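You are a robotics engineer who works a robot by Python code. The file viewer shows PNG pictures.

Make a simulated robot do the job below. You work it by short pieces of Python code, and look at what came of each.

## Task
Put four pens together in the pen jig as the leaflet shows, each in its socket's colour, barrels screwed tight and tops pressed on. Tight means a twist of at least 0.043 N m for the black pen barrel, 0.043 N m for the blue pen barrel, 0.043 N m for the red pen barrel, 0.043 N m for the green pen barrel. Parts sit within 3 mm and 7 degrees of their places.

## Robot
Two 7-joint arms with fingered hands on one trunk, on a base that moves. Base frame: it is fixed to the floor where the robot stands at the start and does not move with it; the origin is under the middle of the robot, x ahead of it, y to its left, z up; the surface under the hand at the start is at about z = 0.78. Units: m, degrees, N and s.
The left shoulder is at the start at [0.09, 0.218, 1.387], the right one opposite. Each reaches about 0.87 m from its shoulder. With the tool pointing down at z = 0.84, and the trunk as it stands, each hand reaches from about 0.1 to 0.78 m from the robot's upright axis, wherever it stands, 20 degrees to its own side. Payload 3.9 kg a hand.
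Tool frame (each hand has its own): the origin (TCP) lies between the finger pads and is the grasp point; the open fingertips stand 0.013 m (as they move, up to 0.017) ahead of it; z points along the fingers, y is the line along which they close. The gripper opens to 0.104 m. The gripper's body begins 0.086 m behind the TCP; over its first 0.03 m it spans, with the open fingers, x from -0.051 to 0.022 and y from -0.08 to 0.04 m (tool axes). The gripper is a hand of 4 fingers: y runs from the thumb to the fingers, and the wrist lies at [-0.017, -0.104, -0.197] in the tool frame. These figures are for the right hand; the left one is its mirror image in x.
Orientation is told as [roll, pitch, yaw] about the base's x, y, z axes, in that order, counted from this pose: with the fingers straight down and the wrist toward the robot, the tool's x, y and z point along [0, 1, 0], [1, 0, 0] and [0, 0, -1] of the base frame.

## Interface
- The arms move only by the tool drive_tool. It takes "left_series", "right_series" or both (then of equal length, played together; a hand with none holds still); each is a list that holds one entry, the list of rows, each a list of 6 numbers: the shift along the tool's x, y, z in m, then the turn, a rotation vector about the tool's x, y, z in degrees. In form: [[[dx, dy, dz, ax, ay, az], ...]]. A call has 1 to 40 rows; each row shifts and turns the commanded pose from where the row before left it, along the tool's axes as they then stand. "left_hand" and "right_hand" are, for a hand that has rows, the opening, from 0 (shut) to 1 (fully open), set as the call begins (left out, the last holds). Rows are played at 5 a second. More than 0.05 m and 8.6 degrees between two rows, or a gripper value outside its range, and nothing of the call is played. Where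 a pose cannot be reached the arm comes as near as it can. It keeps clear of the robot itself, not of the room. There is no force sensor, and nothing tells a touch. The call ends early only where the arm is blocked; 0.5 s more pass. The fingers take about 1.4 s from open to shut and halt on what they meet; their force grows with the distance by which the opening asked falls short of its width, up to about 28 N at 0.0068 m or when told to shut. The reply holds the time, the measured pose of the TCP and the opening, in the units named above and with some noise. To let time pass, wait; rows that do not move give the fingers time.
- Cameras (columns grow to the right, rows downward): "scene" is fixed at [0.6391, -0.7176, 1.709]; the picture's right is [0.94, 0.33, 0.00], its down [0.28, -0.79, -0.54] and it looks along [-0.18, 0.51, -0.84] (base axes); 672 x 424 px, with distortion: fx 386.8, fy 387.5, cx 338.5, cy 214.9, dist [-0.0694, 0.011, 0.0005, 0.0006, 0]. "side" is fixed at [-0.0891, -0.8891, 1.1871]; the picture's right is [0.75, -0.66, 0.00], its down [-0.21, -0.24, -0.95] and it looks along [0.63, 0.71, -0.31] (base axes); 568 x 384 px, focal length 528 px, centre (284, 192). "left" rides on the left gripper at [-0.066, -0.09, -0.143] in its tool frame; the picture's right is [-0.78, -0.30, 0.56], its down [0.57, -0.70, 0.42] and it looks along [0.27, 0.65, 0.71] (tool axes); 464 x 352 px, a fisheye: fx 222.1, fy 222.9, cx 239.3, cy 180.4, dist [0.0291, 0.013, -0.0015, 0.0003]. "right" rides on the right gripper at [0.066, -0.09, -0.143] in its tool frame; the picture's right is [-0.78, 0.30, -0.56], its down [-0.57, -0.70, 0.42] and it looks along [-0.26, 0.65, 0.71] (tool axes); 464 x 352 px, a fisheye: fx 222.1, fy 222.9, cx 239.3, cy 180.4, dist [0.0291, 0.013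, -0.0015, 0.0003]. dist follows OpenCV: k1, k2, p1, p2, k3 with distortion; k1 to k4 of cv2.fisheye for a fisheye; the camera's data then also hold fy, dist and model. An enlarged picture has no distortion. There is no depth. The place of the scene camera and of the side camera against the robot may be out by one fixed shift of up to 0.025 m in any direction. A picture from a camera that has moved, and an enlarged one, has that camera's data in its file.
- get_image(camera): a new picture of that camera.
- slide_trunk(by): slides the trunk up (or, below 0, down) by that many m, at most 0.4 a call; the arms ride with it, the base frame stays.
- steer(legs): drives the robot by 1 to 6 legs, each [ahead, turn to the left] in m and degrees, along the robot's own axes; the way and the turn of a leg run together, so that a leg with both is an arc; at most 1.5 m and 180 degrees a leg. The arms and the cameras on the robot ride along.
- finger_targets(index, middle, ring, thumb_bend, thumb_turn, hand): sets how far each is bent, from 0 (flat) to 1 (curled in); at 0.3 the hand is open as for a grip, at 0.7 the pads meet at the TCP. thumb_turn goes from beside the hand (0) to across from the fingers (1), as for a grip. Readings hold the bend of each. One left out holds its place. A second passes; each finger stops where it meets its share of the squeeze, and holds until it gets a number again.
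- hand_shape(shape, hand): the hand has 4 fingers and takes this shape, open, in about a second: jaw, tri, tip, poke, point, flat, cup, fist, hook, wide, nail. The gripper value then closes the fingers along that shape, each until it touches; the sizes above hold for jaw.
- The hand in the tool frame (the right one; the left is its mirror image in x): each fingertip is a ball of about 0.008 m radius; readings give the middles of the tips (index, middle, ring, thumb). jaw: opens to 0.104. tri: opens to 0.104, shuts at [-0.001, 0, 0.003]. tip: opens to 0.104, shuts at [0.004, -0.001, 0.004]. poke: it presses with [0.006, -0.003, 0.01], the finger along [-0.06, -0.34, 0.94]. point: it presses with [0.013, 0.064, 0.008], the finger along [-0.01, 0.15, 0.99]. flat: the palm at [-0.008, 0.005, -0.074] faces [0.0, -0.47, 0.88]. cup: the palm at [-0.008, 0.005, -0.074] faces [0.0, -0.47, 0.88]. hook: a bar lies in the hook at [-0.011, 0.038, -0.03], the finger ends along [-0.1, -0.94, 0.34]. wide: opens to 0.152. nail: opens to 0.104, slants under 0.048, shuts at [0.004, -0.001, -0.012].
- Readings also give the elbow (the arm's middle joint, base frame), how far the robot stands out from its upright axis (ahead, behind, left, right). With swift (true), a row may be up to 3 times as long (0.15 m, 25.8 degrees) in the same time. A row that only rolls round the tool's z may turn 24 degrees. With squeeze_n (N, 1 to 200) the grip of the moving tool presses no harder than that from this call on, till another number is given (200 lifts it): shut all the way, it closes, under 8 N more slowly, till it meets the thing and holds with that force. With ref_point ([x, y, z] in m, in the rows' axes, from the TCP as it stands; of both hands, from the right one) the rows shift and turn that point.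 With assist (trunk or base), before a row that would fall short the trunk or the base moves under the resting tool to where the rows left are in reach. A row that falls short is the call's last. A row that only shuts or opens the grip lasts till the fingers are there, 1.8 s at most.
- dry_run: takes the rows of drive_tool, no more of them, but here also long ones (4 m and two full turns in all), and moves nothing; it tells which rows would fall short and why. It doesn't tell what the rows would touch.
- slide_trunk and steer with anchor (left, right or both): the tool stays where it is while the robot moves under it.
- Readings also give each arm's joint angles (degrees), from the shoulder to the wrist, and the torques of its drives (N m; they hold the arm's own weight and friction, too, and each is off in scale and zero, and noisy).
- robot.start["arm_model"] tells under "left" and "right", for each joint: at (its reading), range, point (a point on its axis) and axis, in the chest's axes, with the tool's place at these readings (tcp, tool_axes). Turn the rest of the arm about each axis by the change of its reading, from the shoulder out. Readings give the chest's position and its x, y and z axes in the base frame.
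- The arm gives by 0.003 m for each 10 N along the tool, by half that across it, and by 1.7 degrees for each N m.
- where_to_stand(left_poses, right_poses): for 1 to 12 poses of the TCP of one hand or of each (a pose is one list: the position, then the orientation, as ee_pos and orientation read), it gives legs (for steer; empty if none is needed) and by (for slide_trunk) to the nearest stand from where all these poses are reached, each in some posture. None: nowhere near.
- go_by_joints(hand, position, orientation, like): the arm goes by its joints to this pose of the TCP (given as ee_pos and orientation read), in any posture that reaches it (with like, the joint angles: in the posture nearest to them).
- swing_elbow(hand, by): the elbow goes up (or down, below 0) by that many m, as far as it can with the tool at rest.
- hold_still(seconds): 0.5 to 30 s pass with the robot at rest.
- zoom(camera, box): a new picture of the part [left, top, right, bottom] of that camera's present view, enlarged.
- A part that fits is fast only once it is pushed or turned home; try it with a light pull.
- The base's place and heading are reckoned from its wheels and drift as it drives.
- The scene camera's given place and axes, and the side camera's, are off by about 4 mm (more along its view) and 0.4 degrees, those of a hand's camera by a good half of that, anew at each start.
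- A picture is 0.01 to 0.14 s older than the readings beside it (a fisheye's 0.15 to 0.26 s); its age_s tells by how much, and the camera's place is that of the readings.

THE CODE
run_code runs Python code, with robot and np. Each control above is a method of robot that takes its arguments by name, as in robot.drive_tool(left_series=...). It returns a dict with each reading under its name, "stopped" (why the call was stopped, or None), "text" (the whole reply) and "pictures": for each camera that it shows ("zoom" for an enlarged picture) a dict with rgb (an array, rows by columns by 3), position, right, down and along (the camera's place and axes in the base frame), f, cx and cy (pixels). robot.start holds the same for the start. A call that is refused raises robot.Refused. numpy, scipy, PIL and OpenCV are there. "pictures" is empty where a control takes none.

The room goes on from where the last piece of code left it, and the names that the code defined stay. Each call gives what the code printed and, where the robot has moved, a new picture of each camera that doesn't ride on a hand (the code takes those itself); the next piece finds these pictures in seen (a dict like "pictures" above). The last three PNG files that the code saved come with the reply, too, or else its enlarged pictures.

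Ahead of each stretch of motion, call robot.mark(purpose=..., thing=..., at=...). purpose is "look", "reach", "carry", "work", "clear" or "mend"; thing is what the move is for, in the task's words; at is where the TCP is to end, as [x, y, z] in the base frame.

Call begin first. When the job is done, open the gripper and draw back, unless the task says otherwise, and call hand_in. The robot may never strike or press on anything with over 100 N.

Request:
begin()

```text
The code runs in /workdir/runs/start0.
t: 0.0
left_ee_pos: [0.5968, -0.0884, 1.1185]
left_orientation: [0.0, 0.0, 0.0]
left_width: 0.1036
left_shape: jaw
left_bend: [0.3, 0.3, 0.3, 0.3, 0.98]
left_fingertips: [[-0.0122, 0.0591, 0.0025], [0.0109, 0.0599, 0.0039], [0.0351, 0.0604, 0.0002], [-0.0005, -0.0594, 0.001]]
left_joint angles: [81.2, 27.3, -71.7, 79.2, -130.1, 75.4, -108.0]
left_joint torques: [17.81, 4.2, 8.39, 1.0, 0.03, -0.39, 0.01]
left_elbow: [0.3776, 0.2496, 1.3607]
right_ee_pos: [0.3425, -0.3737, 1.0279]
right_orientation: [0.0, 0.0, 0.0]
right_width: 0.1032
right_shape: jaw
right_bend: [0.3, 0.3, 0.3, 0.3, 0.98]
right_fingertips: [[0.012, 0.0595, 0.0019], [-0.0111, 0.0598, 0.0038], [-0.0349, 0.0585, 0.0001], [-0.0001, -0.06, 0.0011]]
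right_joint angles: [-44.2, 37.7, 10.9, 143.4, 30.9, -59.6, 14.4]
right_joint torques: [-0.62, 4.62, 5.81, 7.05, -0.95, 0.7, 0.04]
right_elbow: [-0.1128, -0.386, 1.2058]
trunk travel left (down, up): [-0.823, 0.117]
robot x, y, heading: [0.0, -0.0019, 0.2]
stands out: [0.674, 0.235, 0.313, 0.46]
chest position: [0.0009, -0.001, 1.37]
chest axes: [[1.0, 0.0, -0.0001], [0.0, 1.0, 0.0001], [0.0001, -0.0001, 1.0]]
at 0 s; pictures: scene, side
```

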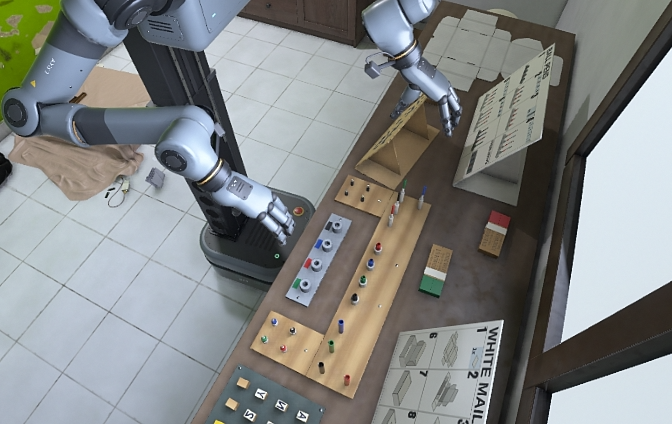

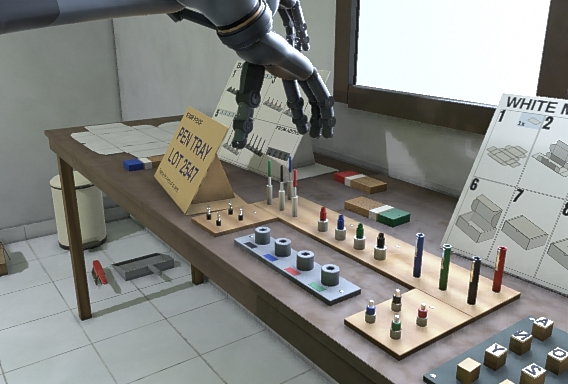

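```python
from PIL import Image
import cv2, json
def save(p,name):
    Image.fromarray(np.asarray(p['rgb']).astype(np.uint8)).save(name)
print(robot.start.keys())
print(robot.start['arm_model'])
for k,p in robot.start['pictures'].items():
    print(k,{a:b for a,b in p.items() if a!='rgb'})
r=robot.zoom(camera='scene',box=[440,30,580,200]); save(r['pictures']['zoom'],'a.png')
print({a:b for a,b in r['pictures']['zoom'].items() if a!='rgb'}, r['pictures']['zoom']['rgb'].shape)
r=robot.zoom(camera='side',box=[190,50,350,190]); save(r['pictures']['zoom'],'b.png')
r=robot.get_image(camera='left'); save(r['pictures']['left'],'c.png')
```

```text
dict_keys(['stopped', 'text', 't', 'left_ee_pos', 'left_orientation', 'left_width', 'left_shape', 'left_bend', 'left_fingertips', 'left_joint angles', 'left_joint torques', 'left_elbow', 'right_ee_pos', 'right_orientation', 'right_width', 'right_shape', 'right_bend', 'right_fingertips', 'right_joint angles', 'right_joint torques', 'right_elbow', 'trunk travel left (down, up)', 'robot x, y, heading', 'stands out', 'chest position', 'chest axes', 'pictures', 'arm_model'])
{'left': {'at': [81.19, 27.3, -71.67, 79.22, -130.08, 75.42, -108.02], 'range': [[-66.0, 170.0], [-23.0, 147.0], [-147.0, 147.0], [2.0, 144.0], [-164.0, 164.0], [-115.0, 115.0], [-172.0, 172.0]], 'point': [[0.0698, 0.1537, 0.0001], [0.0901, 0.2181, 0.0167], [0.1745, 0.2365, 0.0087], [0.3778, 0.2503, -0.01], [0.4477, 0.1616, -0.015], [0.4916, -0.0707, -0.055], [0.5247, -0.0707, -0.0989]], 'axis': [[0.0, -0.9554, -0.2954], [0.153, -0.2919, 0.9441], [-0.9729, -0.2122, 0.092], [-0.0907, -0.0162, -0.9958], [-0.391, 0.9202, 0.0207], [0.7592, 0.3097, 0.5725], [-0.6021, -0.0002, 0.7985]], 'slides': [False, False, False, False, False, False, False], 'tcp': [0.5961, -0.0875, -0.2515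], 'tool_axes': [[-0.0005, 1.0, -0.0001], [1.0, 0.0005, 0.0003], [0.0003, -0.0001, -1.0]]}, 'right': {'at': [-44.24, 37.7, 10.88, 143.4, 30.86, -59.64, 14.41], 'range': [[-66.0, 170.0], [-23.0, 147.0], [-147.0, 147.0], [2.0, 144.0], [-164.0, 164.0], [-115.0, 115.0], [-172.0, 172.0]], 'point': [[0.0698, -0.1534, 0.0001], [0.0555, -0.2212, 0.0057], [-0.0012, -0.2674, -0.041], [-0.1111, -0.3859, -0.1664], [0.0012, -0.3805, -0.1784], [0.2386, -0.3904, -0.1461], [0.2717, -0.3904, -0.19]], 'axis': [[0.0, -0.9553, 0.2956], [-0.7165, 0.2063, 0.6664], [-0.6534, -0.533, -0.5375], [0.1047, -0.7669, 0.6332], [0.9716, 0.2147, 0.0994], [0.1987, -0.9685, 0.1499], [0.6019, -0.0001, -0.7986]], 'slides': [False, False, False, False, False, False, False], 'tcp': [0.343, -0.3736, -0.3426], 'tool_axes': [[0.0, 1.0, -0.0001], [1.0, 0.0, 0.0001], [0.0001, -0.0001, -1.0]]}}
scene {'position': array([ 0.6391, -0.7176,  1.709 ]), 'right': array([0.9426, 0.334 , 0.    ]), 'down': array([ 0.2805, -0.7916, -0.5429]), 'along': array([-0.1813,  0.5117, -0.8398]), 'f': 386.8, 'cx': 338.5, 'cy': 214.9, 'fy': 387.5, 'dist': array([-0.0694,  0.011 ,  0.0005,  0.0006,  0.    ]), 'model': 'radial', 'age_s': 0.121}
right {'position': array([ 0.2544, -0.3084,  1.1709]), 'right': array([ 0.2956, -0.7763,  0.5568]), 'down': array([-0.7016, -0.572 , -0.425 ]), 'along': array([ 0.6484, -0.265 , -0.7137]), 'f': 222.1, 'cx': 239.3, 'cy': 180.4, 'fy': 222.9, 'dist': array([ 0.0291,  0.013 , -0.0015,  0.0003]), 'model': 'fisheye', 'age_s': 0.183}
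left {'position': array([ 0.5057, -0.1541,  1.2609]), 'right': array([-0.2963, -0.7762, -0.5566]), 'down': array([-0.7013,  0.5725, -0.4249]), 'along': array([ 0.6484,  0.2644, -0.7139]), 'f': 222.1, 'cx': 239.3, 'cy': 180.4, 'fy': 222.9, 'dist': array([ 0.0291,  0.013 , -0.0015,  0.0003]), 'model': 'fisheye', 'age_s': 0.175}
side {'position': array([-0.0891, -0.8891,  1.1871]), 'right': array([ 0.7518, -0.6594,  0.    ]), 'down': array([-0.207 , -0.2359, -0.9495]), 'along': array([ 0.6261,  0.7138, -0.3138]), 'f': 527.5, 'cx': 284.0, 'cy': 192.0, 'age_s': 0.104}
{'position': array([ 0.6391, -0.7176,  1.709 ]), 'right': array([0.9426, 0.334 , 0.    ]), 'down': array([ 0.2805, -0.7916, -0.5429]), 'along': array([-0.1813,  0.5117, -0.8398]), 'f': 919.4, 'cx': -84.4, 'cy': 457.9, 'age_s': 0.121} (422, 672, 3)
at 0 s; pictures: a.png, b.png, c.png
```

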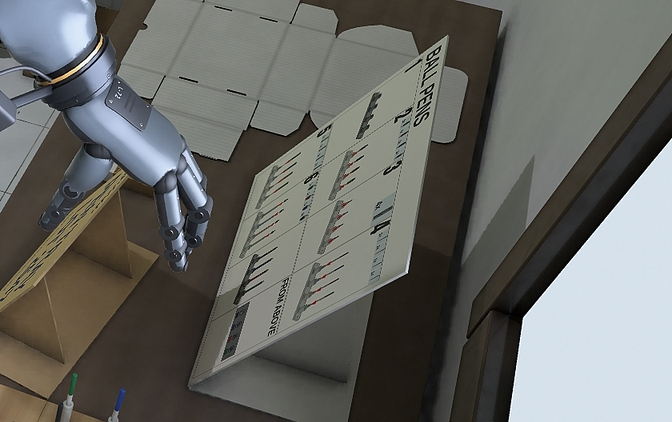

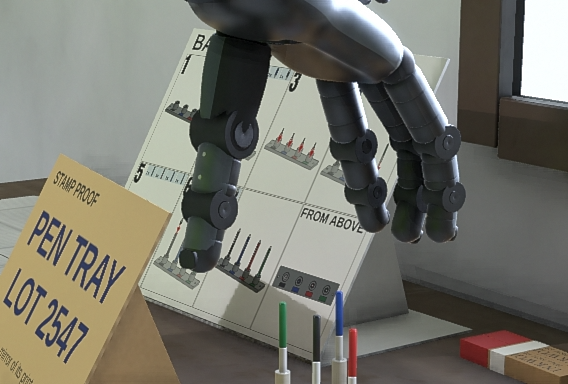

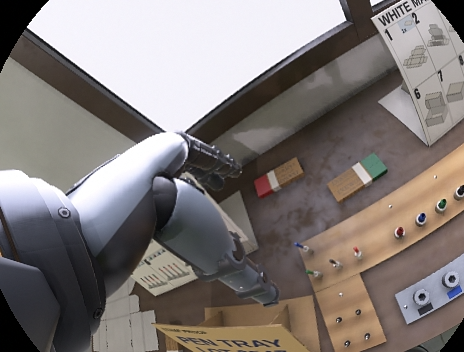

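```python
def proj(p,X):
    X=np.atleast_2d(np.asarray(X,float))-p['position']
    x=X@p['right'];y=X@p['down'];z=X@p['along']
    fy=p.get('fy',p['f'])
    m=p.get('model')
    if m=='fisheye':
        r=np.hypot(x,y); th=np.arctan2(r,z); k=p['dist']
        td=th*(1+k[0]*th**2+k[1]*th**4+k[2]*th**6+k[3]*th**8)
        s=td/np.maximum(r,1e-12); a=x*s;b=y*s
    else:
        a=x/z;b=y/z
        if m=='radial':
            k1,k2,p1,p2,k3=p['dist']; r2=a*a+b*b; s=1+k1*r2+k2*r2**2+k3*r2**3
            a,b=a*s+2*p1*a*b+p2*(r2+2*a*a), b*s+p1*(r2+2*b*b)+2*p2*a*b
    return np.stack([p['f']*a+p['cx'],fy*b+p['cy']],-1)
def ray(p,uv):
    u,v=uv; fy=p.get('fy',p['f']); a=(u-p['cx'])/p['f']; b=(v-p['cy'])/fy
    m=p.get('model')
    if m=='fisheye':
        td=np.hypot(a,b);k=p['dist'];th=td
        for i in range(30): th=td/(1+k[0]*th**2+k[1]*th**4+k[2]*th**6+k[3]*th**8)
        d=np.array([np.sin(th)*a/max(td,1e-12),np.sin(th)*b/max(td,1e-12),np.cos(th)])
    elif m=='radial':
        q=cv2.undistortPoints(np.array([[[a,b]]]),np.eye(3),np.array(p['dist']))[0,0]; d=np.array([q[0],q[1],1])
    else: d=np.array([a,b,1.])
    d=d[0]*p['right']+d[1]*p['down']+d[2]*p['along']
    return d/np.linalg.norm(d)
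def onz(p,uv,z):
    d=ray(p,uv); return p['position']+d*(z-p['position'][2])/d[2]
def tri(obs):
    A=np.zeros((3,3));b=np.zeros(3)
    for p,uv in obs:
        d=ray(p,uv);M=np.eye(3)-np.outer(d,d);A+=M;b+=M@p['position']
    X=np.linalg.solve(A,b)
    return X,[float(np.linalg.norm(np.cross(ray(p,uv),X-p['position']))) for p,uv in obs]
def Z(cam,box): return robot.zoom(camera=cam,box=[int(b) for b in box])['pictures']['zoom']
z0=r0=Z('scene',[440,30,580,200])
corn=[(448,35),(408,271),(189,388),(254,175)]
W,H=1400,1000
dst=np.float32([[0,0],[W,0],[W,H],[0,H]])
acc=np.zeros((H,W,3));wt=np.zeros((H,W))
dirs=[ray(z0,c) for c in corn]
for box in [[470,38,580,108],[455,80,565,150],[445,120,555,190],[480,60,590,130],[450,100,560,170]]:
  for rep in range(2):
    z=Z('scene',box)
    src=np.float32([proj(z,z['position']+d)[0] for d in dirs])
    M=cv2.getPerspectiveTransform(src,dst)
    im=cv2.warpPerspective(z['rgb'].astype(np.float32),M,(W,H),flags=cv2.INTER_CUBIC)
    m=cv2.warpPerspective(np.ones(z['rgb'].shape[:2],np.float32),M,(W,H))>0.999
    m=cv2.erode(m.astype(np.uint8),np.ones((9,9)))
    acc+=im*m[...,None];wt+=m
out=acc/np.maximum(wt,1)[...,None]
Image.fromarray(np.clip(out*1.5,0,255).astype(np.uint8)).save('a.png')
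print(z['f'])
```

```text
2238.3
at 0 s; pictures: a.png
```

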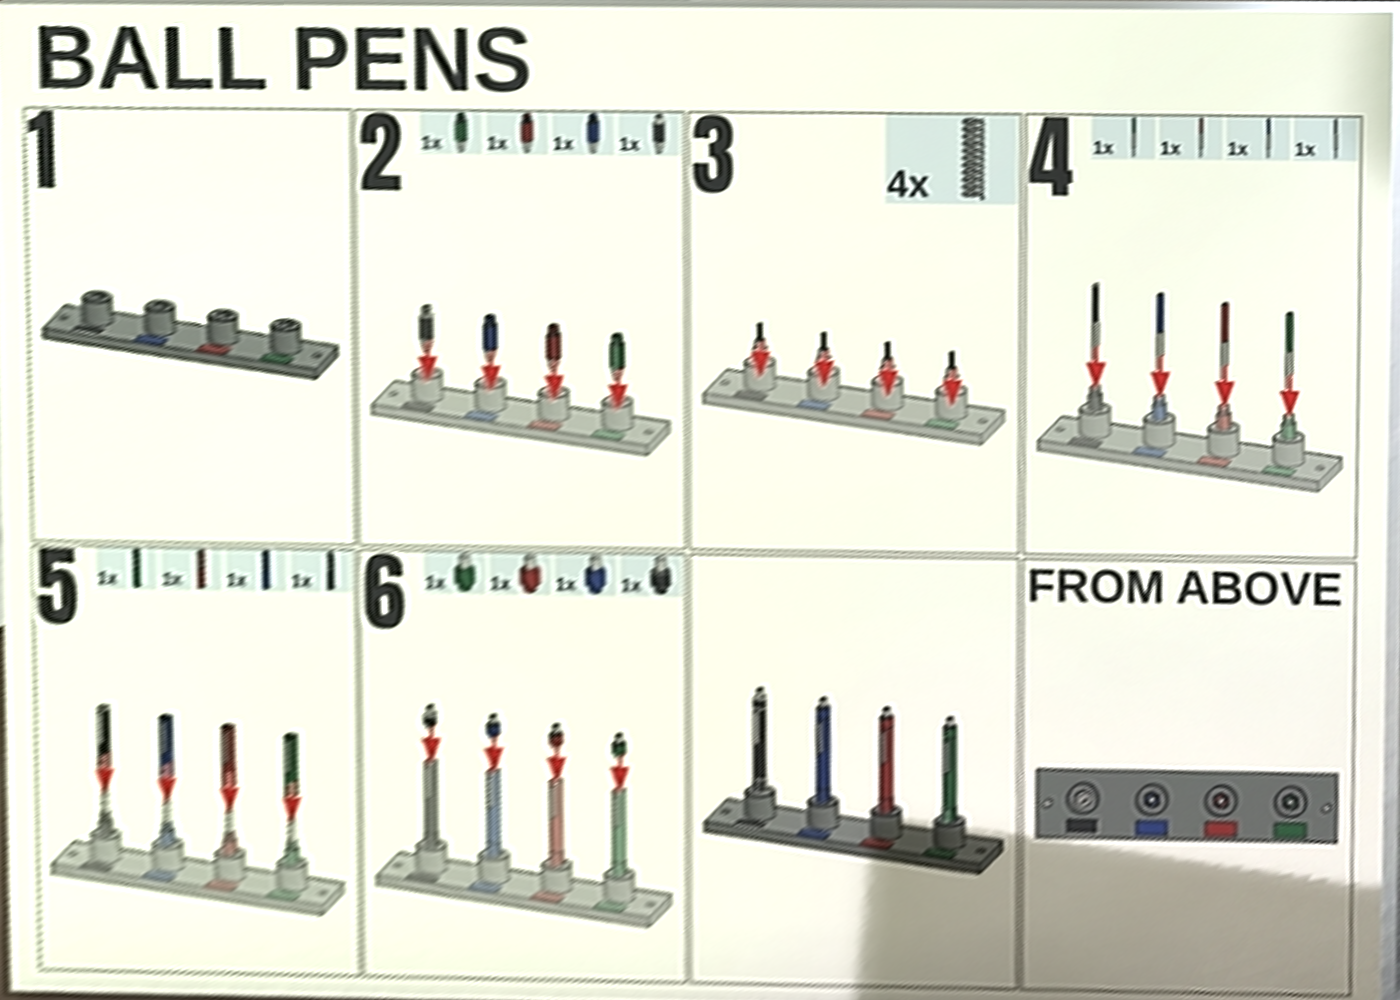

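```python
S1=Z('side',[190,150,320,238]); save(S1,'a.png')
S2=Z('side',[230,190,400,305]); save(S2,'b.png')
S3=Z('side',[345,225,525,347]); save(S3,'c.png')
```

```text
at 0 s; pictures: a.png, b.png, c.png
```

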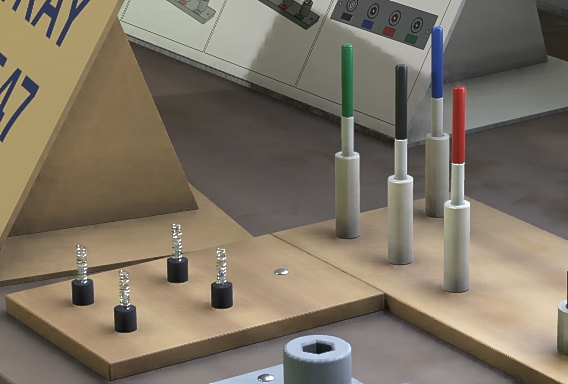

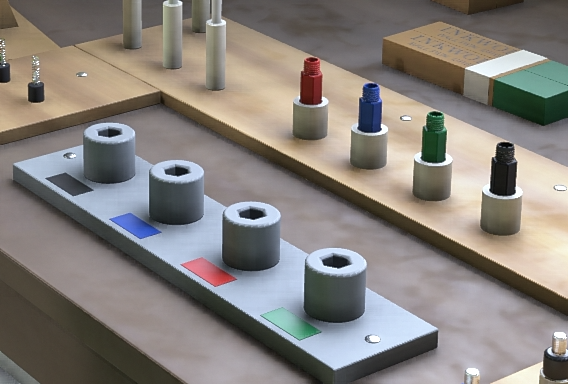

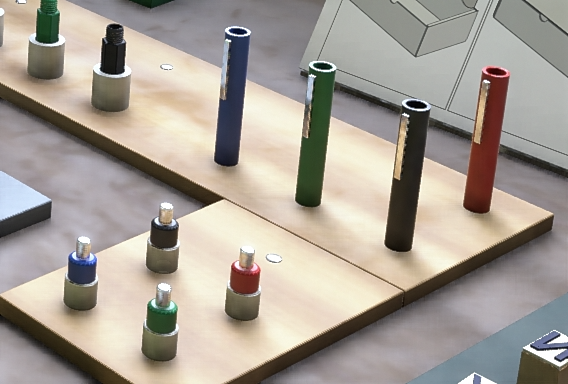

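```python
C1=Z('scene',[330,170,442,240]); save(C1,'a.png')
C2=Z('scene',[270,210,420,310]); save(C2,'b.png')
C3=Z('scene',[245,305,390,400]); save(C3,'c.png')
```

```text
at 0 s; pictures: a.png, b.png, c.png
```

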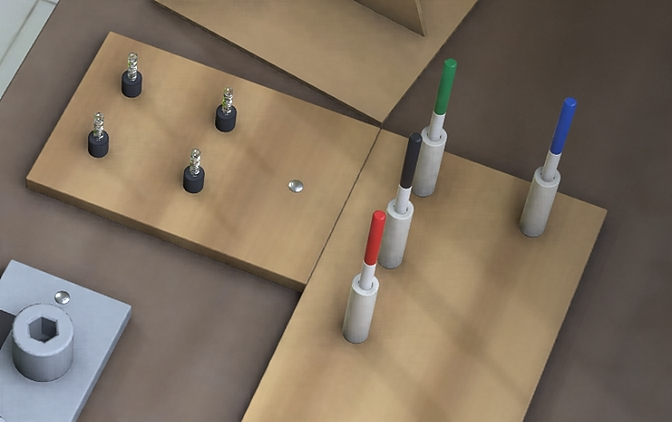

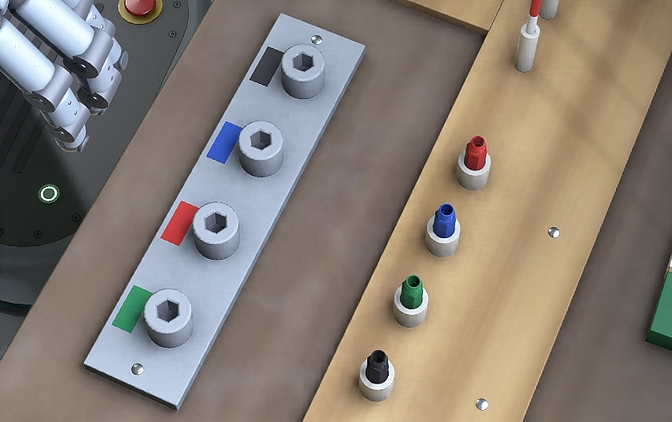

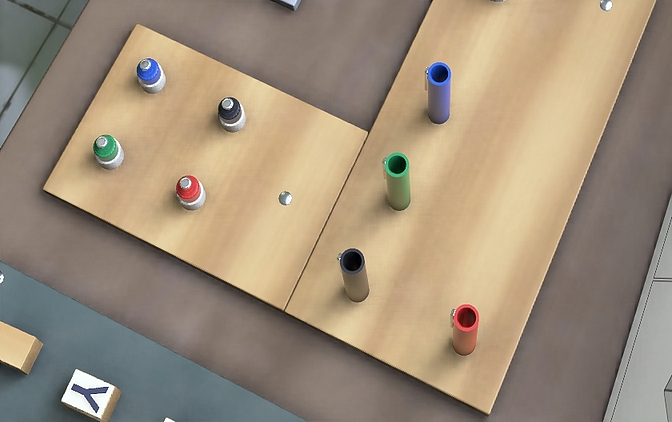

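```python
np.set_printoptions(precision=4,suppress=True,linewidth=160)
pairs={
'sock_k':((S2,(109,132)),(C2,(303,63))),
'sock_b':((S2,(176,170)),(C2,(261,140))),
'sock_r':((S2,(251,212)),(C2,(216,222))),
'sock_g':((S2,(335,261)),(C2,(168,310))),
'jigscrew1':((S2,(70,156)),(C2,(316,40))),
'jigscrew2':((S2,(373,339)),(C2,(138,369))),
'tip_r':((S2,(312,60)),(C2,(477,141))),
'tip_b':((S2,(371,86)),(C2,(447,209))),
'tip_g':((S2,(436,115)),(C2,(414,281))),
'tip_k':((S2,(506,145)),(C2,(378,356))),
'screwA':((S2,(405,118)),(C2,(554,232))),
'screwB':((S2,(560,188)),(C2,(482,404))),
'screwS':((S1,(281,272)),(C1,(296,186))),
'screwT':((S3,(274,258)),(C3,(285,198))),
'spr1':((S1,(81,245)),(C1,(133,55))),
'spr2':((S1,(124,269)),(C1,(99,115))),
'spr3':((S1,(177,224)),(C1,(228,90))),
'spr4':((S1,(221,248)),(C1,(195,151))),
'ref_g':((S1,(347,45)),(C1,(451,62))),
'ref_k':((S1,(401,66)),(C1,(416,136))),
'ref_b':((S1,(437,28)),(C1,(571,101))),
'ref_r':((S1,(459,88)),(C1,(379,214))),
'bar_b':((S3,(237,31)),(C3,(439,72))),
'bar_g':((S3,(322,66)),(C3,(396,164))),
'bar_k':((S3,(416,104)),(C3,(352,260))),
'bar_r':((S3,(495,71)),(C3,(466,316))),
'top_b':((S3,(83,239)),(C3,(145,65))),
'top_k':((S3,(166,206)),(C3,(228,104))),
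'top_g':((S3,(163,286)),(C3,(103,142))),
'top_r':((S3,(247,250)),(C3,(186,183))),
}
P0={}
for k,o in pairs.items():
    X,e=tri(o);P0[k]=X;print(k,X,np.round(e,4))
r=robot.get_image(camera='right'); R0=r['pictures']['right']
Image.fromarray(R0['rgb']).resize((1392,1056),Image.BICUBIC).save('a.png')
r=robot.get_image(camera='left'); L0=r['pictures']['left']
Image.fromarray(L0['rgb']).resize((1392,1056),Image.BICUBIC).save('b.png')
```

```text
sock_k [ 0.4558 -0.2117  0.8292] [0.0012 0.0012]
sock_b [ 0.4501 -0.2724  0.8288] [0.0012 0.0012]
sock_r [ 0.4442 -0.3336  0.8288] [0.0011 0.0011]
sock_g [ 0.4383 -0.3949  0.8279] [0.001 0.001]
jigscrew1 [ 0.4535 -0.1794  0.806 ] [0.0006 0.0006]
jigscrew2 [ 0.4305 -0.4263  0.8043] [0.0008 0.0008]
tip_r [ 0.5775 -0.241   0.8493] [0.0002 0.0002]
tip_b [ 0.5735 -0.2898  0.8486] [0.0004 0.0004]
tip_g [ 0.569  -0.3395  0.848 ] [0.0003 0.0003]
tip_k [ 0.5638 -0.3894  0.8485] [0.0002 0.0002]
screwA [ 0.6362 -0.2607  0.8045] [0.0006 0.0006]
screwB [ 0.6252 -0.3797  0.8037] [0.0005 0.0005]
screwS [ 0.5381 -0.0819  0.8054] [0.0005 0.0005]
screwT [ 0.4948 -0.5377  0.803 ] [0.0008 0.0008]
spr1 [ 0.4458 -0.0538  0.8332] [0.0006 0.0006]
spr2 [ 0.442  -0.0935  0.8336] [0.0006 0.0006]
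spr3 [ 0.4952 -0.059   0.8334] [0.0004 0.0004]
spr4 [ 0.4912 -0.0983  0.8332] [0.0003 0.0003]
ref_g [ 0.5949 -0.0634  0.9027] [0.0003 0.0003]
ref_k [ 0.5906 -0.1077  0.9023] [0.0002 0.0002]
ref_b [ 0.6497 -0.067   0.9026] [0.0002 0.0002]
ref_r [ 0.5862 -0.1525  0.9021] [0.0001 0.0001]
bar_b [ 0.5562 -0.4682  0.873 ] [0.0005 0.0005]
bar_g [ 0.5513 -0.5183  0.8727] [0.0007 0.0007]
bar_k [ 0.547  -0.5676  0.8726] [0.0005 0.0005]
bar_r [ 0.6065 -0.5731  0.8725] [0.0005 0.0005]
top_b [ 0.4028 -0.5042  0.8326] [0.0014 0.0014]
top_k [ 0.4528 -0.5086  0.832 ] [0.0011 0.0011]
top_g [ 0.3991 -0.5482  0.832 ] [0.0015 0.0015]
top_r [ 0.4485 -0.5531  0.8316] [0.001 0.001]
at 0 s; pictures: a.png, b.png
```

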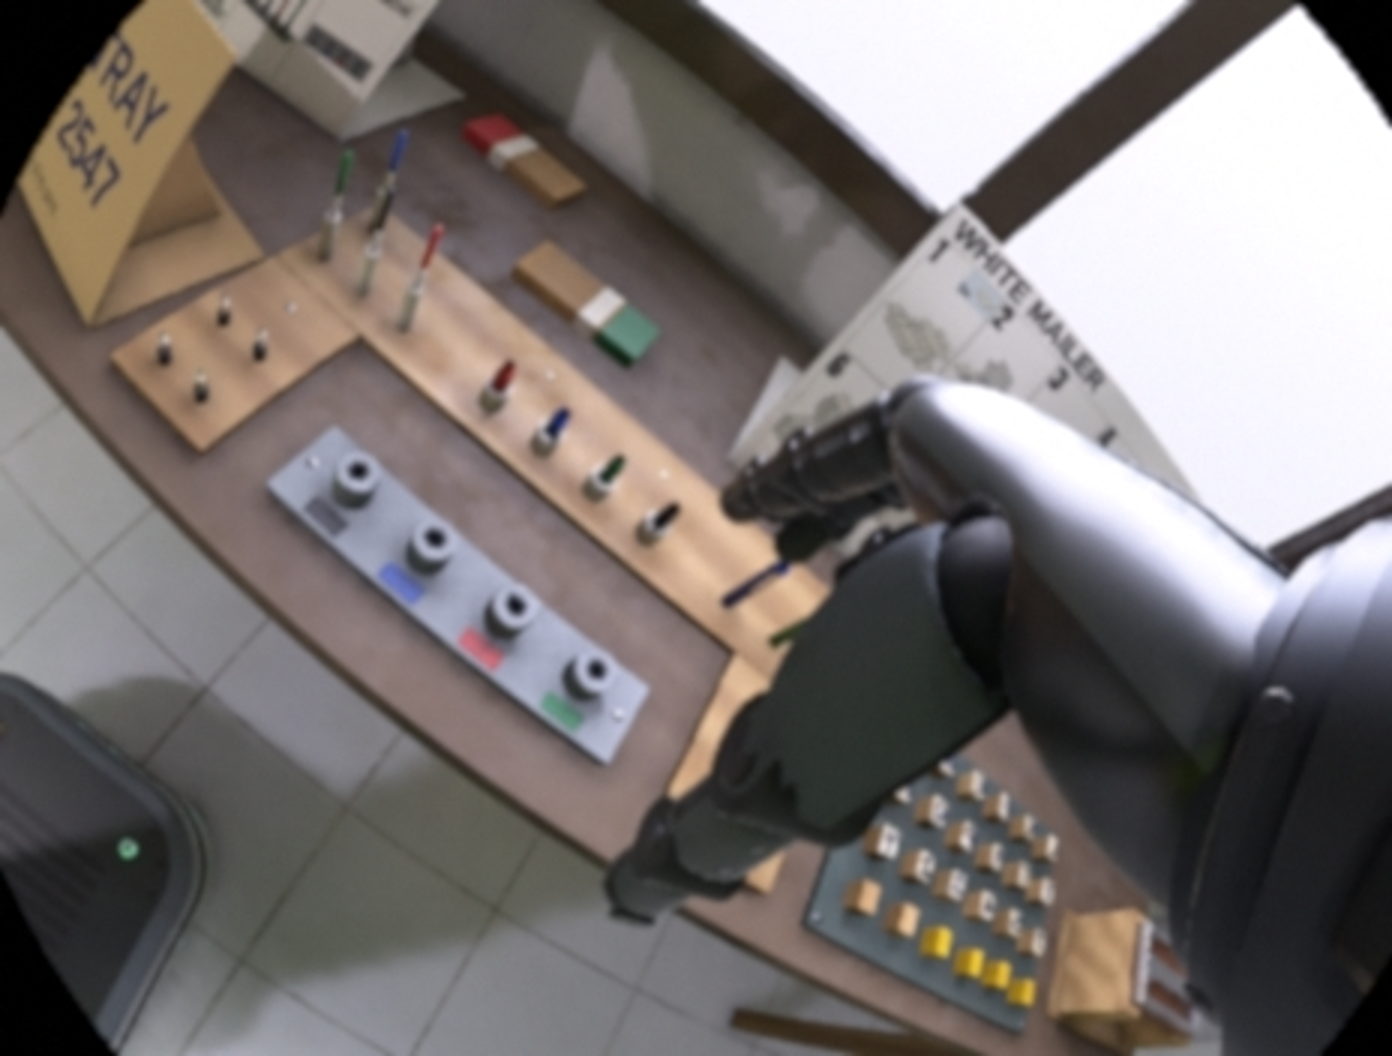

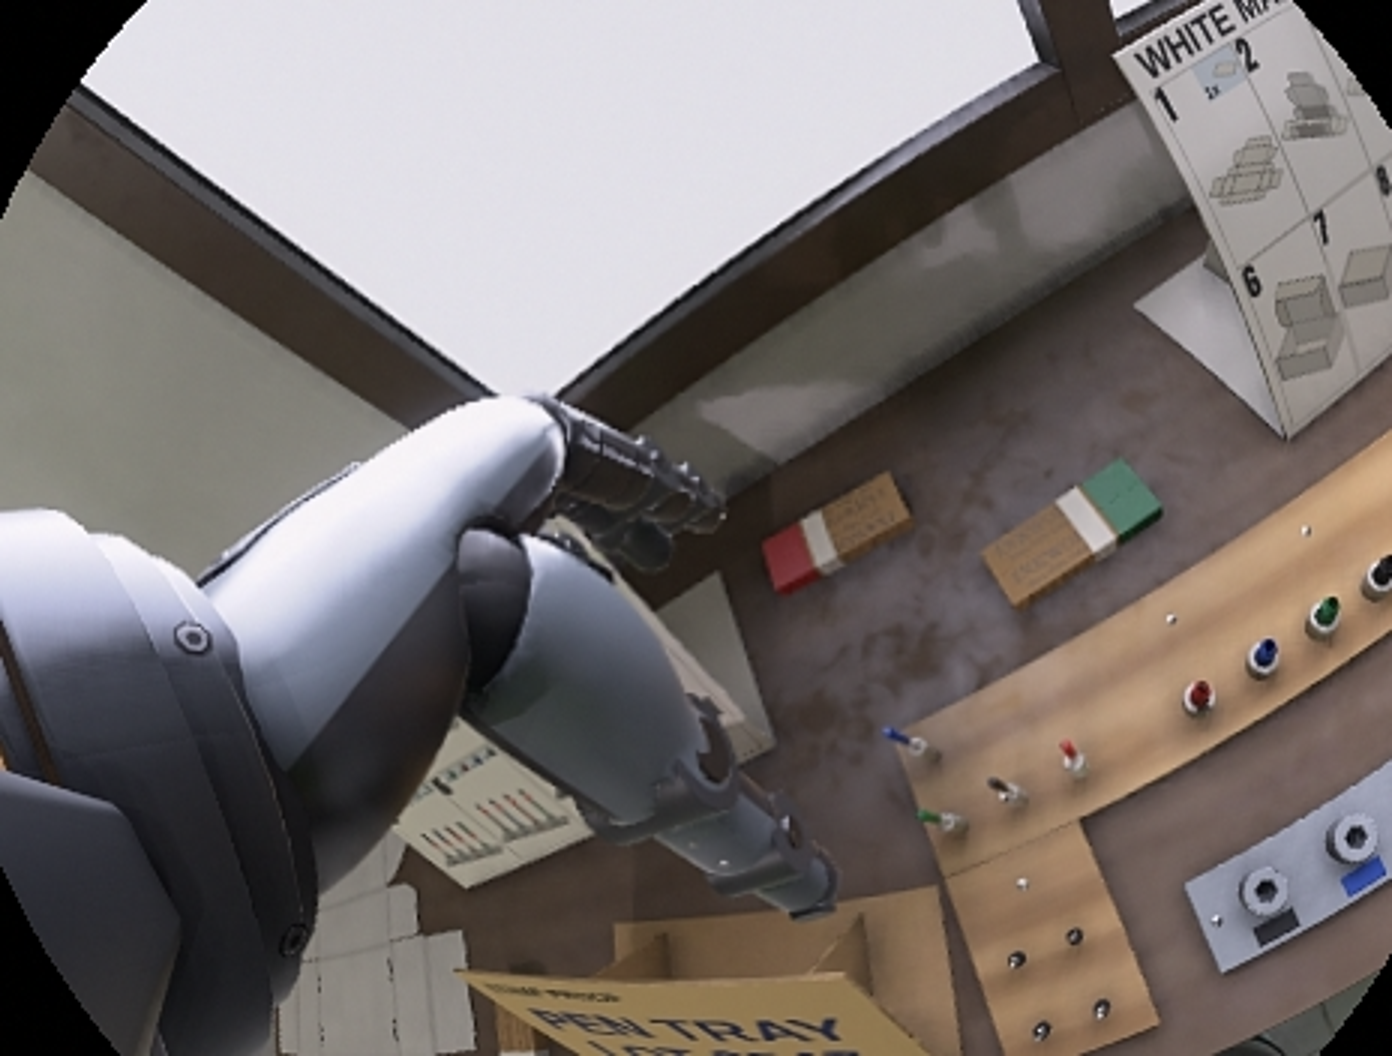

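```python
from PIL import ImageDraw
BASE={}
def base(cam):
    BASE[cam]=robot.get_image(camera=cam)['pictures'][cam]; return BASE[cam]
for c in ['scene','side','left','right']: base(c)
def Zat(cam,X,mag=6,fresh=False):
    b=base(cam) if fresh else BASE[cam]
    H,W=b['rgb'].shape[:2]
    u,v=proj(b,X)[0]; w=W/mag/2;h=H/mag/2
    u=min(max(u,w),W-w);v=min(max(v,h),H-h)
    return robot.zoom(camera=cam,box=[int(round(u-w)),int(round(v-h)),int(round(u+w)),int(round(v+h))])['pictures']['zoom']
def crop(p,X,half=(60,60),s=4):
    u,v=proj(p,X)[0]; u0=int(round(u))-half[0]; v0=int(round(v))-half[1]
    im=Image.fromarray(p['rgb']).crop((u0,v0,u0+2*half[0],v0+2*half[1])).resize((2*half[0]*s,2*half[1]*s),Image.BICUBIC)
    q=dict(p);q['rgb']=np.array(im);q['f']=p['f']*s;q['cx']=(p['cx']-u0+.5)*s-.5;q['cy']=(p['cy']-v0+.5)*s-.5
    if 'fy' in p:q['fy']=p['fy']*s
    return q
def mosaic(ps,name,n=4):
    ims=[p['rgb'] if isinstance(p,dict) else p for p in ps]
    h=max(i.shape[0] for i in ims);w=max(i.shape[1] for i in ims)
    R=(len(ims)+n-1)//n; out=np.zeros((R*h,min(n,len(ims))*w,3),np.uint8)
    for k,i in enumerate(ims): out[(k//n)*h:(k//n)*h+i.shape[0],(k%n)*w:(k%n)*w+i.shape[1]]=i
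    Image.fromarray(out).save(name)
ps=[]
for k,dz in [('tip_k',-.02),('sock_g',-.01),('spr2',-.012),('top_g',-.015)]:
    X=P0[k]+[0,0,dz]; z=Zat('side',X); ps.append(crop(z,X,(50,80),4)); print(k,z['f'],np.linalg.norm(X-z['position']))
for k,dz in [('tip_k',-.02),('sock_g',-.01),('spr2',-.012),('top_g',-.015)]:
    X=P0[k]+[0,0,dz]; z=Zat('scene',X); ps.append(crop(z,X,(50,50),4))
mosaic(ps,'a.png')
ps=[]
for k,dz in [('bar_g',-.035),('bar_k',-.035),('ref_r',-.05),('tip_g',-.02)]:
    X=P0[k]+[0,0,dz]; z=Zat('side',X); ps.append(crop(z,X,(50,170),3))
mosaic(ps,'b.png')
```

```text
tip_k 3165.1 0.8969675102640114
sock_g 3154.0 0.8116351263846654
spr2 3165.1 1.0240433671478533
top_g 3165.1 0.7011058296539697
at 0 s; pictures: a.png, b.png
```

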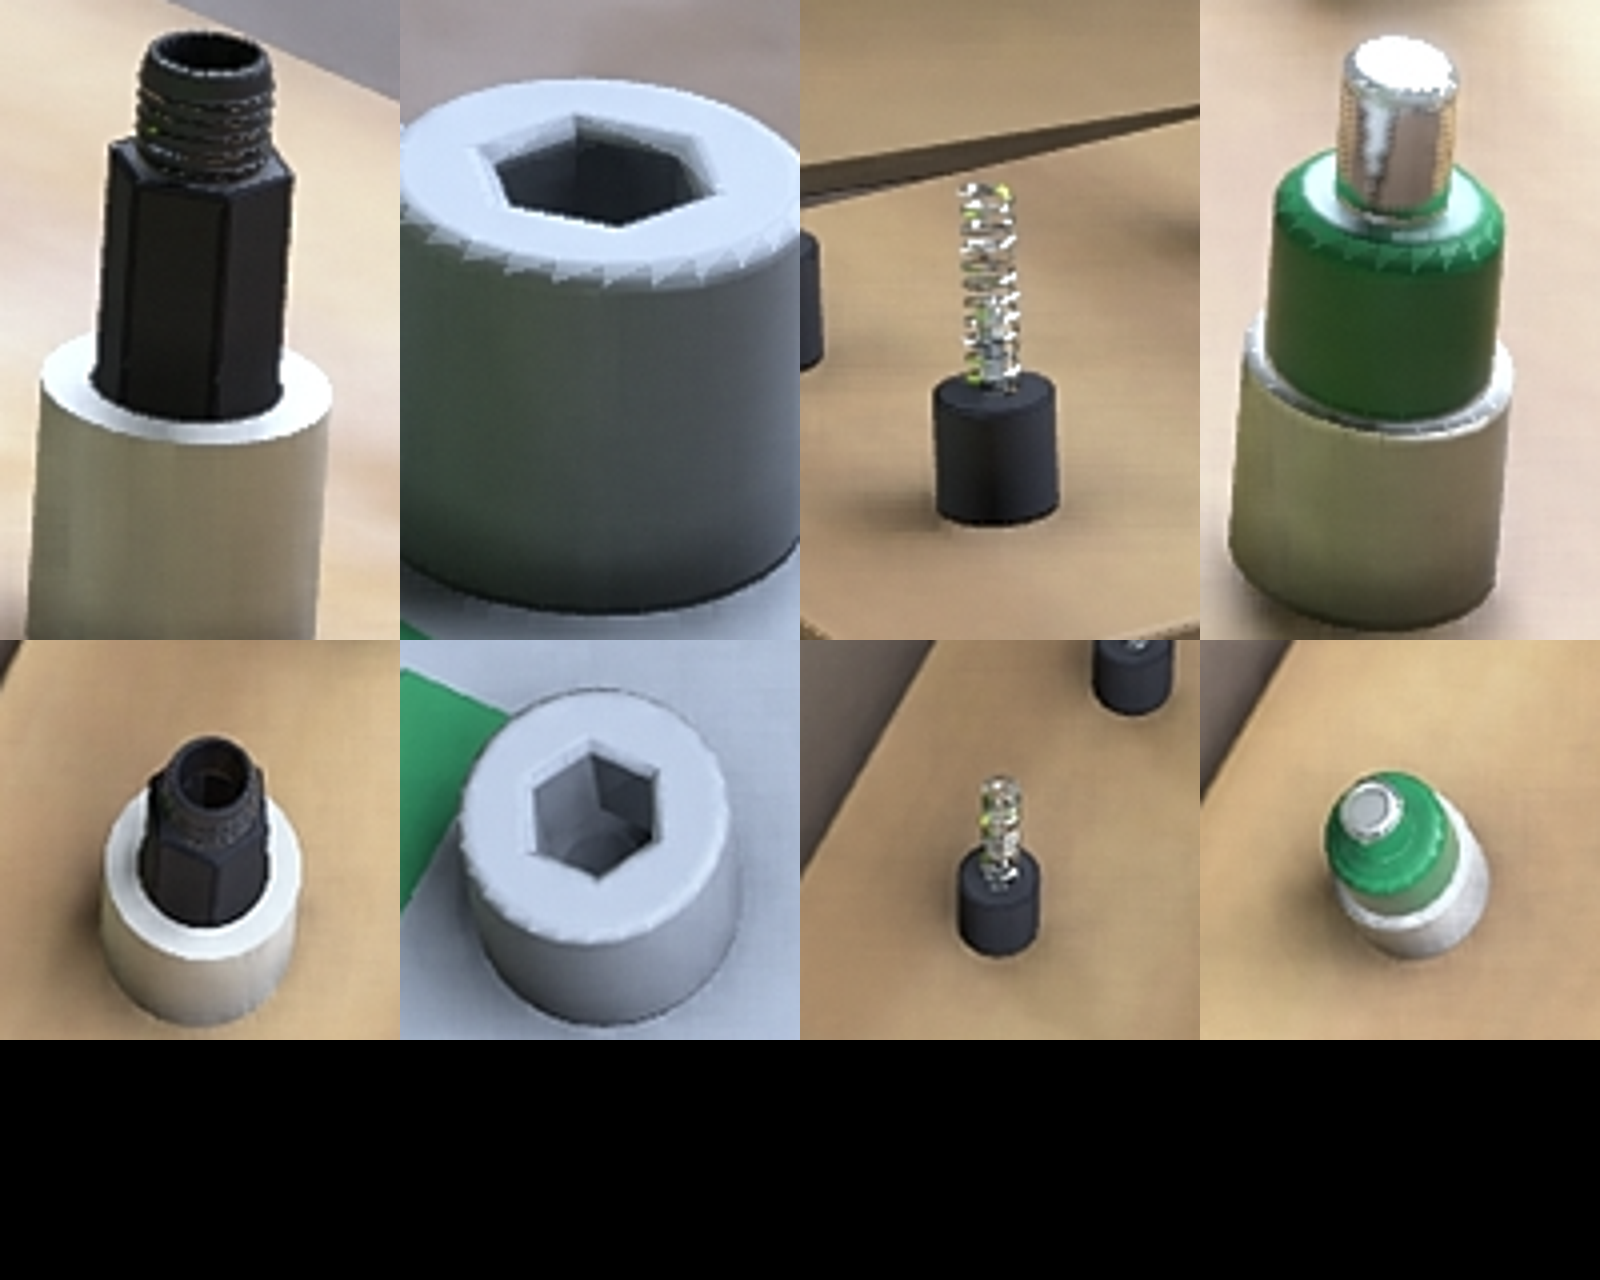

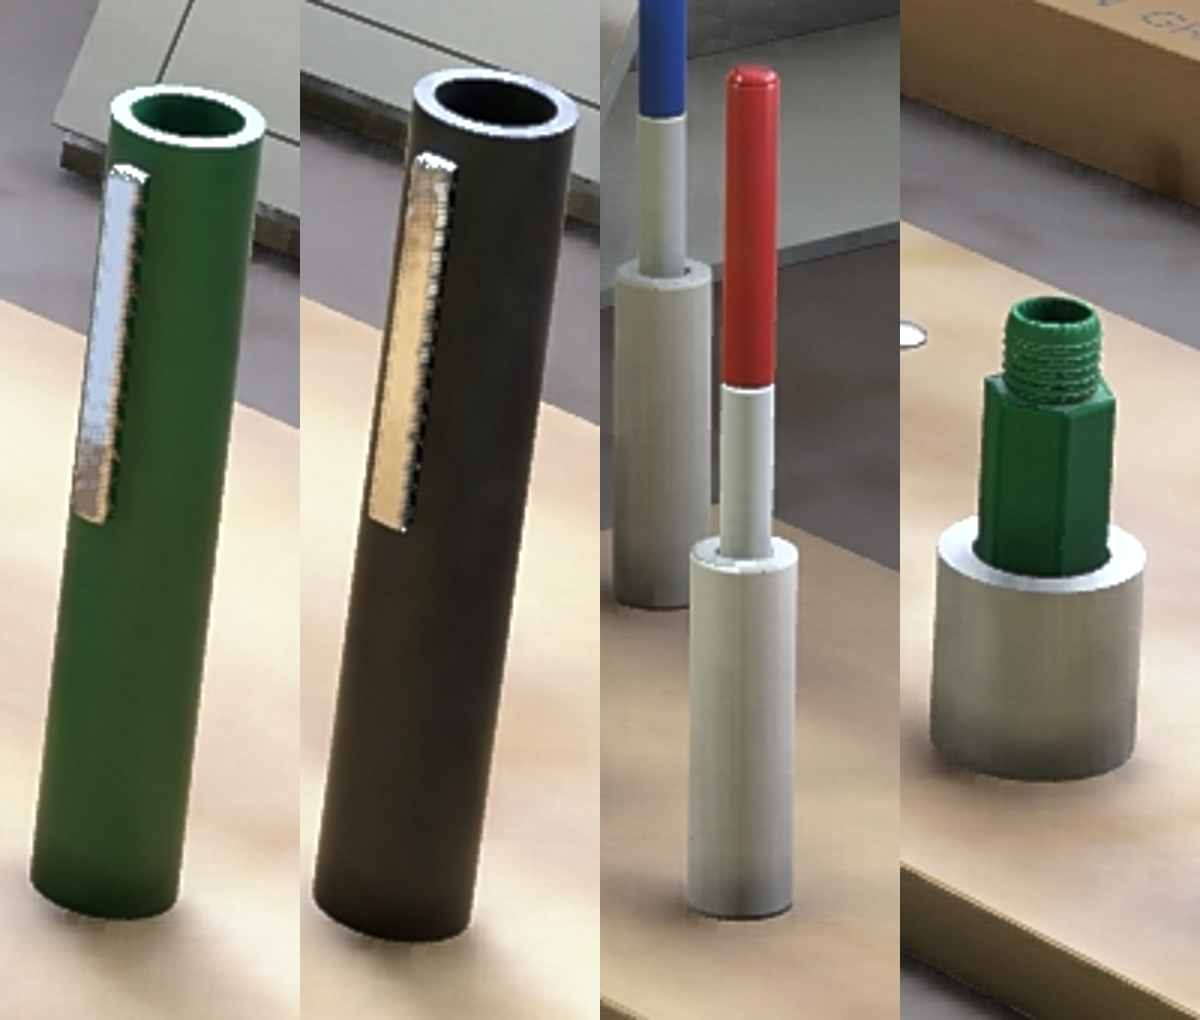

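```python
from scipy.optimize import least_squares
from scipy.spatial.transform import Rotation as Rot
from scipy.ndimage import map_coordinates, gaussian_filter
rp=dict(sock_k=(358,470),sock_b=(434,539),sock_r=(515,605),sock_g=(596,670),jigscrew1=(313,461),jigscrew2=(618,713),screwA=(549,374),screwB=(663,473),screwS=(292,306),ref_g=(348,152),ref_b=(402,132),ref_r=(438,226),tip_r=(509,364),tip_b=(564,411),tip_g=(619,459),tip_k=(674,507))
lp=dict(sock_k=(1267,888),sock_b=(1357,835),jigscrew1=(1217,920),screwS=(1022,884),screwA=(1171,619),screwB=(1306,531),ref_b=(886,733),ref_g=(921,815),ref_r=(1066,744),ref_k=(992,783),tip_r=(1202,692),tip_b=(1269,649),tip_g=(1331,604))
OBS=[]
for k,o in pairs.items():
    OBS.append(('side',k,o[0][0],np.array(o[0][1],float),0.0006)); OBS.append(('scene',k,o[1][0],np.array(o[1][1],float),0.0006))
for k,v in rp.items(): OBS.append(('right',k,R0,(np.array(v)+.5)/3-.5,0.002))
for k,v in lp.items(): OBS.append(('left',k,L0,(np.array(v)+.5)/3-.5,0.002))
def adj(p,c):
    q=dict(p);R=Rot.from_rotvec(c[3:]).as_matrix()
    q['position']=p['position']+c[:3]
    for a in('right','down','along'):q[a]=R@p[a]
    return q
cams=['scene','side','right','left'];keys=list(P0)
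def res(x):
    C={c:x[6*i:6*i+6].copy() for i,c in enumerate(cams)};sh=x[24:27];P=x[27:].reshape(-1,3)
    r=[]
    for c in cams:
        s=1 if c in('scene','side') else .6
        r+=list(C[c][:3]/(.003*s))+list(C[c][3:]/(np.radians(.3)*s))
    r+=list(sh/.015)
    for c in('scene','side'):C[c][:3]+=sh
    for c,k,p,uv,s in OBS:
        r+=list((proj(adj(p,C[c]),P[keys.index(k)])[0]-uv)/p['f']/s)
    return np.array(r)
x0=np.r_[np.zeros(27),np.concatenate([P0[k] for k in keys])]
s=least_squares(res,x0,loss='soft_l1',x_scale=.001)
print(s.x[:24].reshape(4,6),s.x[24:27],np.sqrt(np.mean(res(s.x)**2)))
P1={k:s.x[27:].reshape(-1,3)[i] for i,k in enumerate(keys)}
for k in keys:print(k,P1[k])
COR={c:s.x[6*i:6*i+6].copy() for i,c in enumerate(cams)}
for c in('scene','side'):COR[c][:3]+=s.x[24:27]
```

```text
[[-0.0016  0.0007  0.0008  0.0008  0.0007 -0.0029]
 [ 0.0014 -0.0009 -0.0013 -0.0005 -0.0007  0.0042]
 [-0.0002  0.0008 -0.0024 -0.0002  0.0045  0.0002]
 [ 0.0003 -0.0007  0.0034 -0.0009  0.0002 -0.0006]] [-0.0049 -0.0042 -0.0136] 0.4966484286291654
sock_k [ 0.4501 -0.2133  0.8142]
sock_b [ 0.4439 -0.2747  0.8142]
sock_r [ 0.4381 -0.3359  0.8144]
sock_g [ 0.4321 -0.3976  0.8138]
jigscrew1 [ 0.448  -0.1807  0.7908]
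jigscrew2 [ 0.4246 -0.4291  0.7904]
tip_r [ 0.5717 -0.2422  0.8341]
tip_b [ 0.5675 -0.2917  0.8338]
tip_g [ 0.563  -0.3414  0.8332]
tip_k [ 0.5576 -0.3916  0.8339]
screwA [ 0.6306 -0.2625  0.7898]
screwB [ 0.6191 -0.3821  0.7895]
screwS [ 0.5329 -0.0826  0.79  ]
screwT [ 0.4884 -0.5406  0.7894]
spr1 [ 0.4402 -0.054   0.8176]
spr2 [ 0.4364 -0.094   0.8182]
spr3 [ 0.4897 -0.0593  0.8178]
spr4 [ 0.4856 -0.0989  0.8178]
ref_g [ 0.5895 -0.0639  0.8875]
ref_k [ 0.5851 -0.1083  0.8869]
ref_b [ 0.6444 -0.0669  0.8868]
ref_r [ 0.5809 -0.1536  0.8873]
bar_b [ 0.5499 -0.4709  0.8589]
bar_g [ 0.5449 -0.5211  0.8589]
bar_k [ 0.5405 -0.5705  0.8589]
bar_r [ 0.5999 -0.576   0.8588]
top_b [ 0.3965 -0.507   0.8189]
top_k [ 0.4464 -0.5115  0.8182]
top_g [ 0.3927 -0.5512  0.8184]
top_r [ 0.442  -0.5561  0.818 ]
at 0 s; pictures: none, as the robot has not moved
```

```python
def fix(cam,p): return adj(p,COR[cam]) if cam in('scene','side') else p
def Zat(cam,X,mag=6,fresh=False):
    b=fix(cam,base(cam) if fresh else BASE[cam])
    H,W=b['rgb'].shape[:2]
    u,v=proj(b,X)[0]; w=W/mag/2;h=H/mag/2
    u=min(max(u,w),W-w);v=min(max(v,h),H-h)
    z=robot.zoom(camera=cam,box=[int(round(u-w)),int(round(v-h)),int(round(u+w)),int(round(v+h))])['pictures']['zoom']
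    z=dict(z);z['cam']=cam;z['raw']=dict(z)
    return fix(cam,z)
EZ=np.array([0,0,1.])
def frame(a,ref):
    a=a/np.linalg.norm(a);e1=ref-a*(ref@a);e1/=np.linalg.norm(e1);return e1,np.cross(a,e1),a
def circ(p,C,r,a=EZ,arc=(0,360),n=32):
    e1,e2,a=frame(a,p['position']-C);t=np.radians(np.linspace(arc[0],arc[1],n,endpoint=False)+(arc[1]-arc[0])/n/2)
    return C+r*(np.outer(np.cos(t),e1)+np.outer(np.sin(t),e2)), -np.outer(np.sin(t),e1)+np.outer(np.cos(t),e2)
def sil(p,C,r,h0,h1,a=EZ,n=10,sides=(1,-1)):
    e1,e2,a=frame(a,p['position']-C);h=np.linspace(h0,h1,n)
    d=np.linalg.norm(np.cross(p['position']-C,a));s=r/d;c=np.sqrt(1-s*s)
    return np.vstack([C+r*(s*e1+sg*c*e2)+np.outer(h,a) for sg in sides]),np.tile(a,(n*len(sides),1))
def hexa(p,C,R,phi,n=5,a=EZ):
    e1,e2,a=frame(a,np.array([1.,0,0]))
    V=[C+R*(np.cos(phi+k*np.pi/3)*e1+np.sin(phi+k*np.pi/3)*e2) for k in range(7)]
    t=np.linspace(.2,.8,n)
    return np.vstack([V[k]+np.outer(t,V[k+1]-V[k]) for k in range(6)]),np.vstack([np.tile(V[k+1]-V[k],(n,1)) for k in range(6)])
def cat(*L): return np.vstack([l[0] for l in L]),np.vstack([l[1] for l in L])
def smooth(p):
    if 'sm' not in p or p['sm'].shape!=p['rgb'].shape: p['sm']=gaussian_filter(np.sqrt(p['rgb'].astype(float)+8)*16,(.8,.8,0))
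    return p['sm']
def edges(p,X,T,s):
    uv=proj(p,X);t=proj(p,X+T/np.linalg.norm(T,axis=1)[:,None]*1e-4)-uv;t/=np.linalg.norm(t,axis=1)[:,None];n=np.c_[-t[:,1],t[:,0]]
    o=np.arange(-s-1,s+1.01,.25);im=smooth(p)
    pr=0
    for w in(-1.5,0,1.5):
        G=uv[:,None,:]+o[None,:,None]*n[:,None,:]+w*t[:,None,:]
        pr=pr+np.stack([map_coordinates(im[...,c],[G[...,1],G[...,0]],order=1,mode='nearest') for c in range(3)],-1)/3
    g=np.linalg.norm(pr[:,8:]-pr[:,:-8],axis=-1);oo=o[4:-4]
    i=np.argmax(g*np.exp(-.5*(oo/(s*.9))**2),1)
    off=[]
    for k,j in enumerate(i):
        lo,hi=max(j-5,0),min(j+6,len(oo));w=np.maximum(g[k,lo:hi]-.6*g[k,j],0)+1e-9;off.append((w*oo[lo:hi]).sum()/w.sum())
    off=np.array(off);st=g[np.arange(len(i)),i]
    return uv+off[:,None]*n,n,np.clip(st/20,0,1)
def efit(pics,model,x0,sig,search=(.002,.001,.0006,.0005),ret=False):
    x0=np.array(x0,float);x=x0.copy();sig=np.array(sig,float)
    for s in search:
        E=[]
        for p in pics:
            X,T=model(p,x);sc=p['f']/abs((X.mean(0)-p['position'])@p['along'])
            E.append(edges(p,X,T,max(1.5,round(s*sc)))+(sc,))
        def f(y):
            xx=x0+y*sig
            return np.concatenate([((proj(p,model(p,xx)[0])-e[0])*e[1]).sum(1)*e[2]/e[3]/.00012 for p,e in zip(pics,E)]+[y])
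        r=least_squares(f,(x-x0)/sig,loss='cauchy');x=x0+r.x*sig
    q=np.median(np.abs(r.fun[:-len(x)]))*.12
    return (x,q,E) if ret else (x,q)
def over(p,X,half=(50,60),s=3,C=None,col=(255,0,255)):
    q=crop(p,X.mean(0) if C is None else C,half,s);im=Image.fromarray(q['rgb']);d=ImageDraw.Draw(im)
    for u,v in proj(q,X): d.ellipse([u-1,v-1,u+1,v+1],fill=col)
    return np.array(im)
ZP={}
for k in keys:
    ZP[k]=[Zat(c,P1[k]-[0,0,.025 if k[:3] in('bar','ref') else .01]) for c in('side','scene')]
def m_sock(p,x):
    C=x[:3];return cat(hexa(p,C,x[4],x[3]),sil(p,C,x[5],-.02,-.004,n=6))
def m_holder(p,x):
    C=x[:3];return cat(circ(p,C,x[3],arc=(-125,125)),sil(p,C,x[3],-.018,-.002,n=8),circ(p,C-[0,0,x[4]],x[3],arc=(-70,70),n=10))
ims=[];F={}
for c in 'kbrg':
    k='sock_'+c;x,q=efit(ZP[k],m_sock,[*P1[k],np.radians(25),.0075,.015],[.002]*3+[.2,.001,.001]);print(k,x,np.degrees(x[3]),q);F[k]=x
    ims+=[over(p,m_sock(p,x)[0],(66,66)) for p in ZP[k]]
for c in 'kbrg':
    k='tip_'+c;x,q=efit(ZP[k],m_holder,[*(P1[k]-[0,0,.025]),.0102,.02],[.002]*3+[.001,.002]);print(k,x,q);F['hold_'+c]=x
    ims+=[over(p,m_holder(p,x)[0],(66,66)) for p in ZP[k]]
mosaic(ims,'a.png')
```

```text
sock_k [ 0.4497 -0.2129  0.8139  0.3169  0.007   0.0139] 18.1576126114507 0.1579431653445205
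sock_b [ 0.4441 -0.2743  0.8135  0.2927  0.0071  0.0139] 16.77330370407121 0.1372874968881987
sock_r [ 0.4381 -0.3361  0.8134  0.6089  0.007   0.0139] 34.888842334961055 0.12306834017148804
sock_g [ 0.4321 -0.3978  0.8134  0.1316  0.0073  0.0138] 7.538618322597909 0.1352073923311628
tip_k [ 0.5577 -0.3917  0.8093  0.0099  0.0199] 0.061994652882352744
tip_b [ 0.5673 -0.2921  0.8094  0.0099  0.0199] 0.042483109831178034
tip_r [ 0.5721 -0.2424  0.8096  0.0099  0.0199] 0.04647082058335493
tip_g [ 0.5625 -0.3419  0.8094  0.0099  0.0199] 0.048063197457790745
at 0 s; pictures: a.png
```

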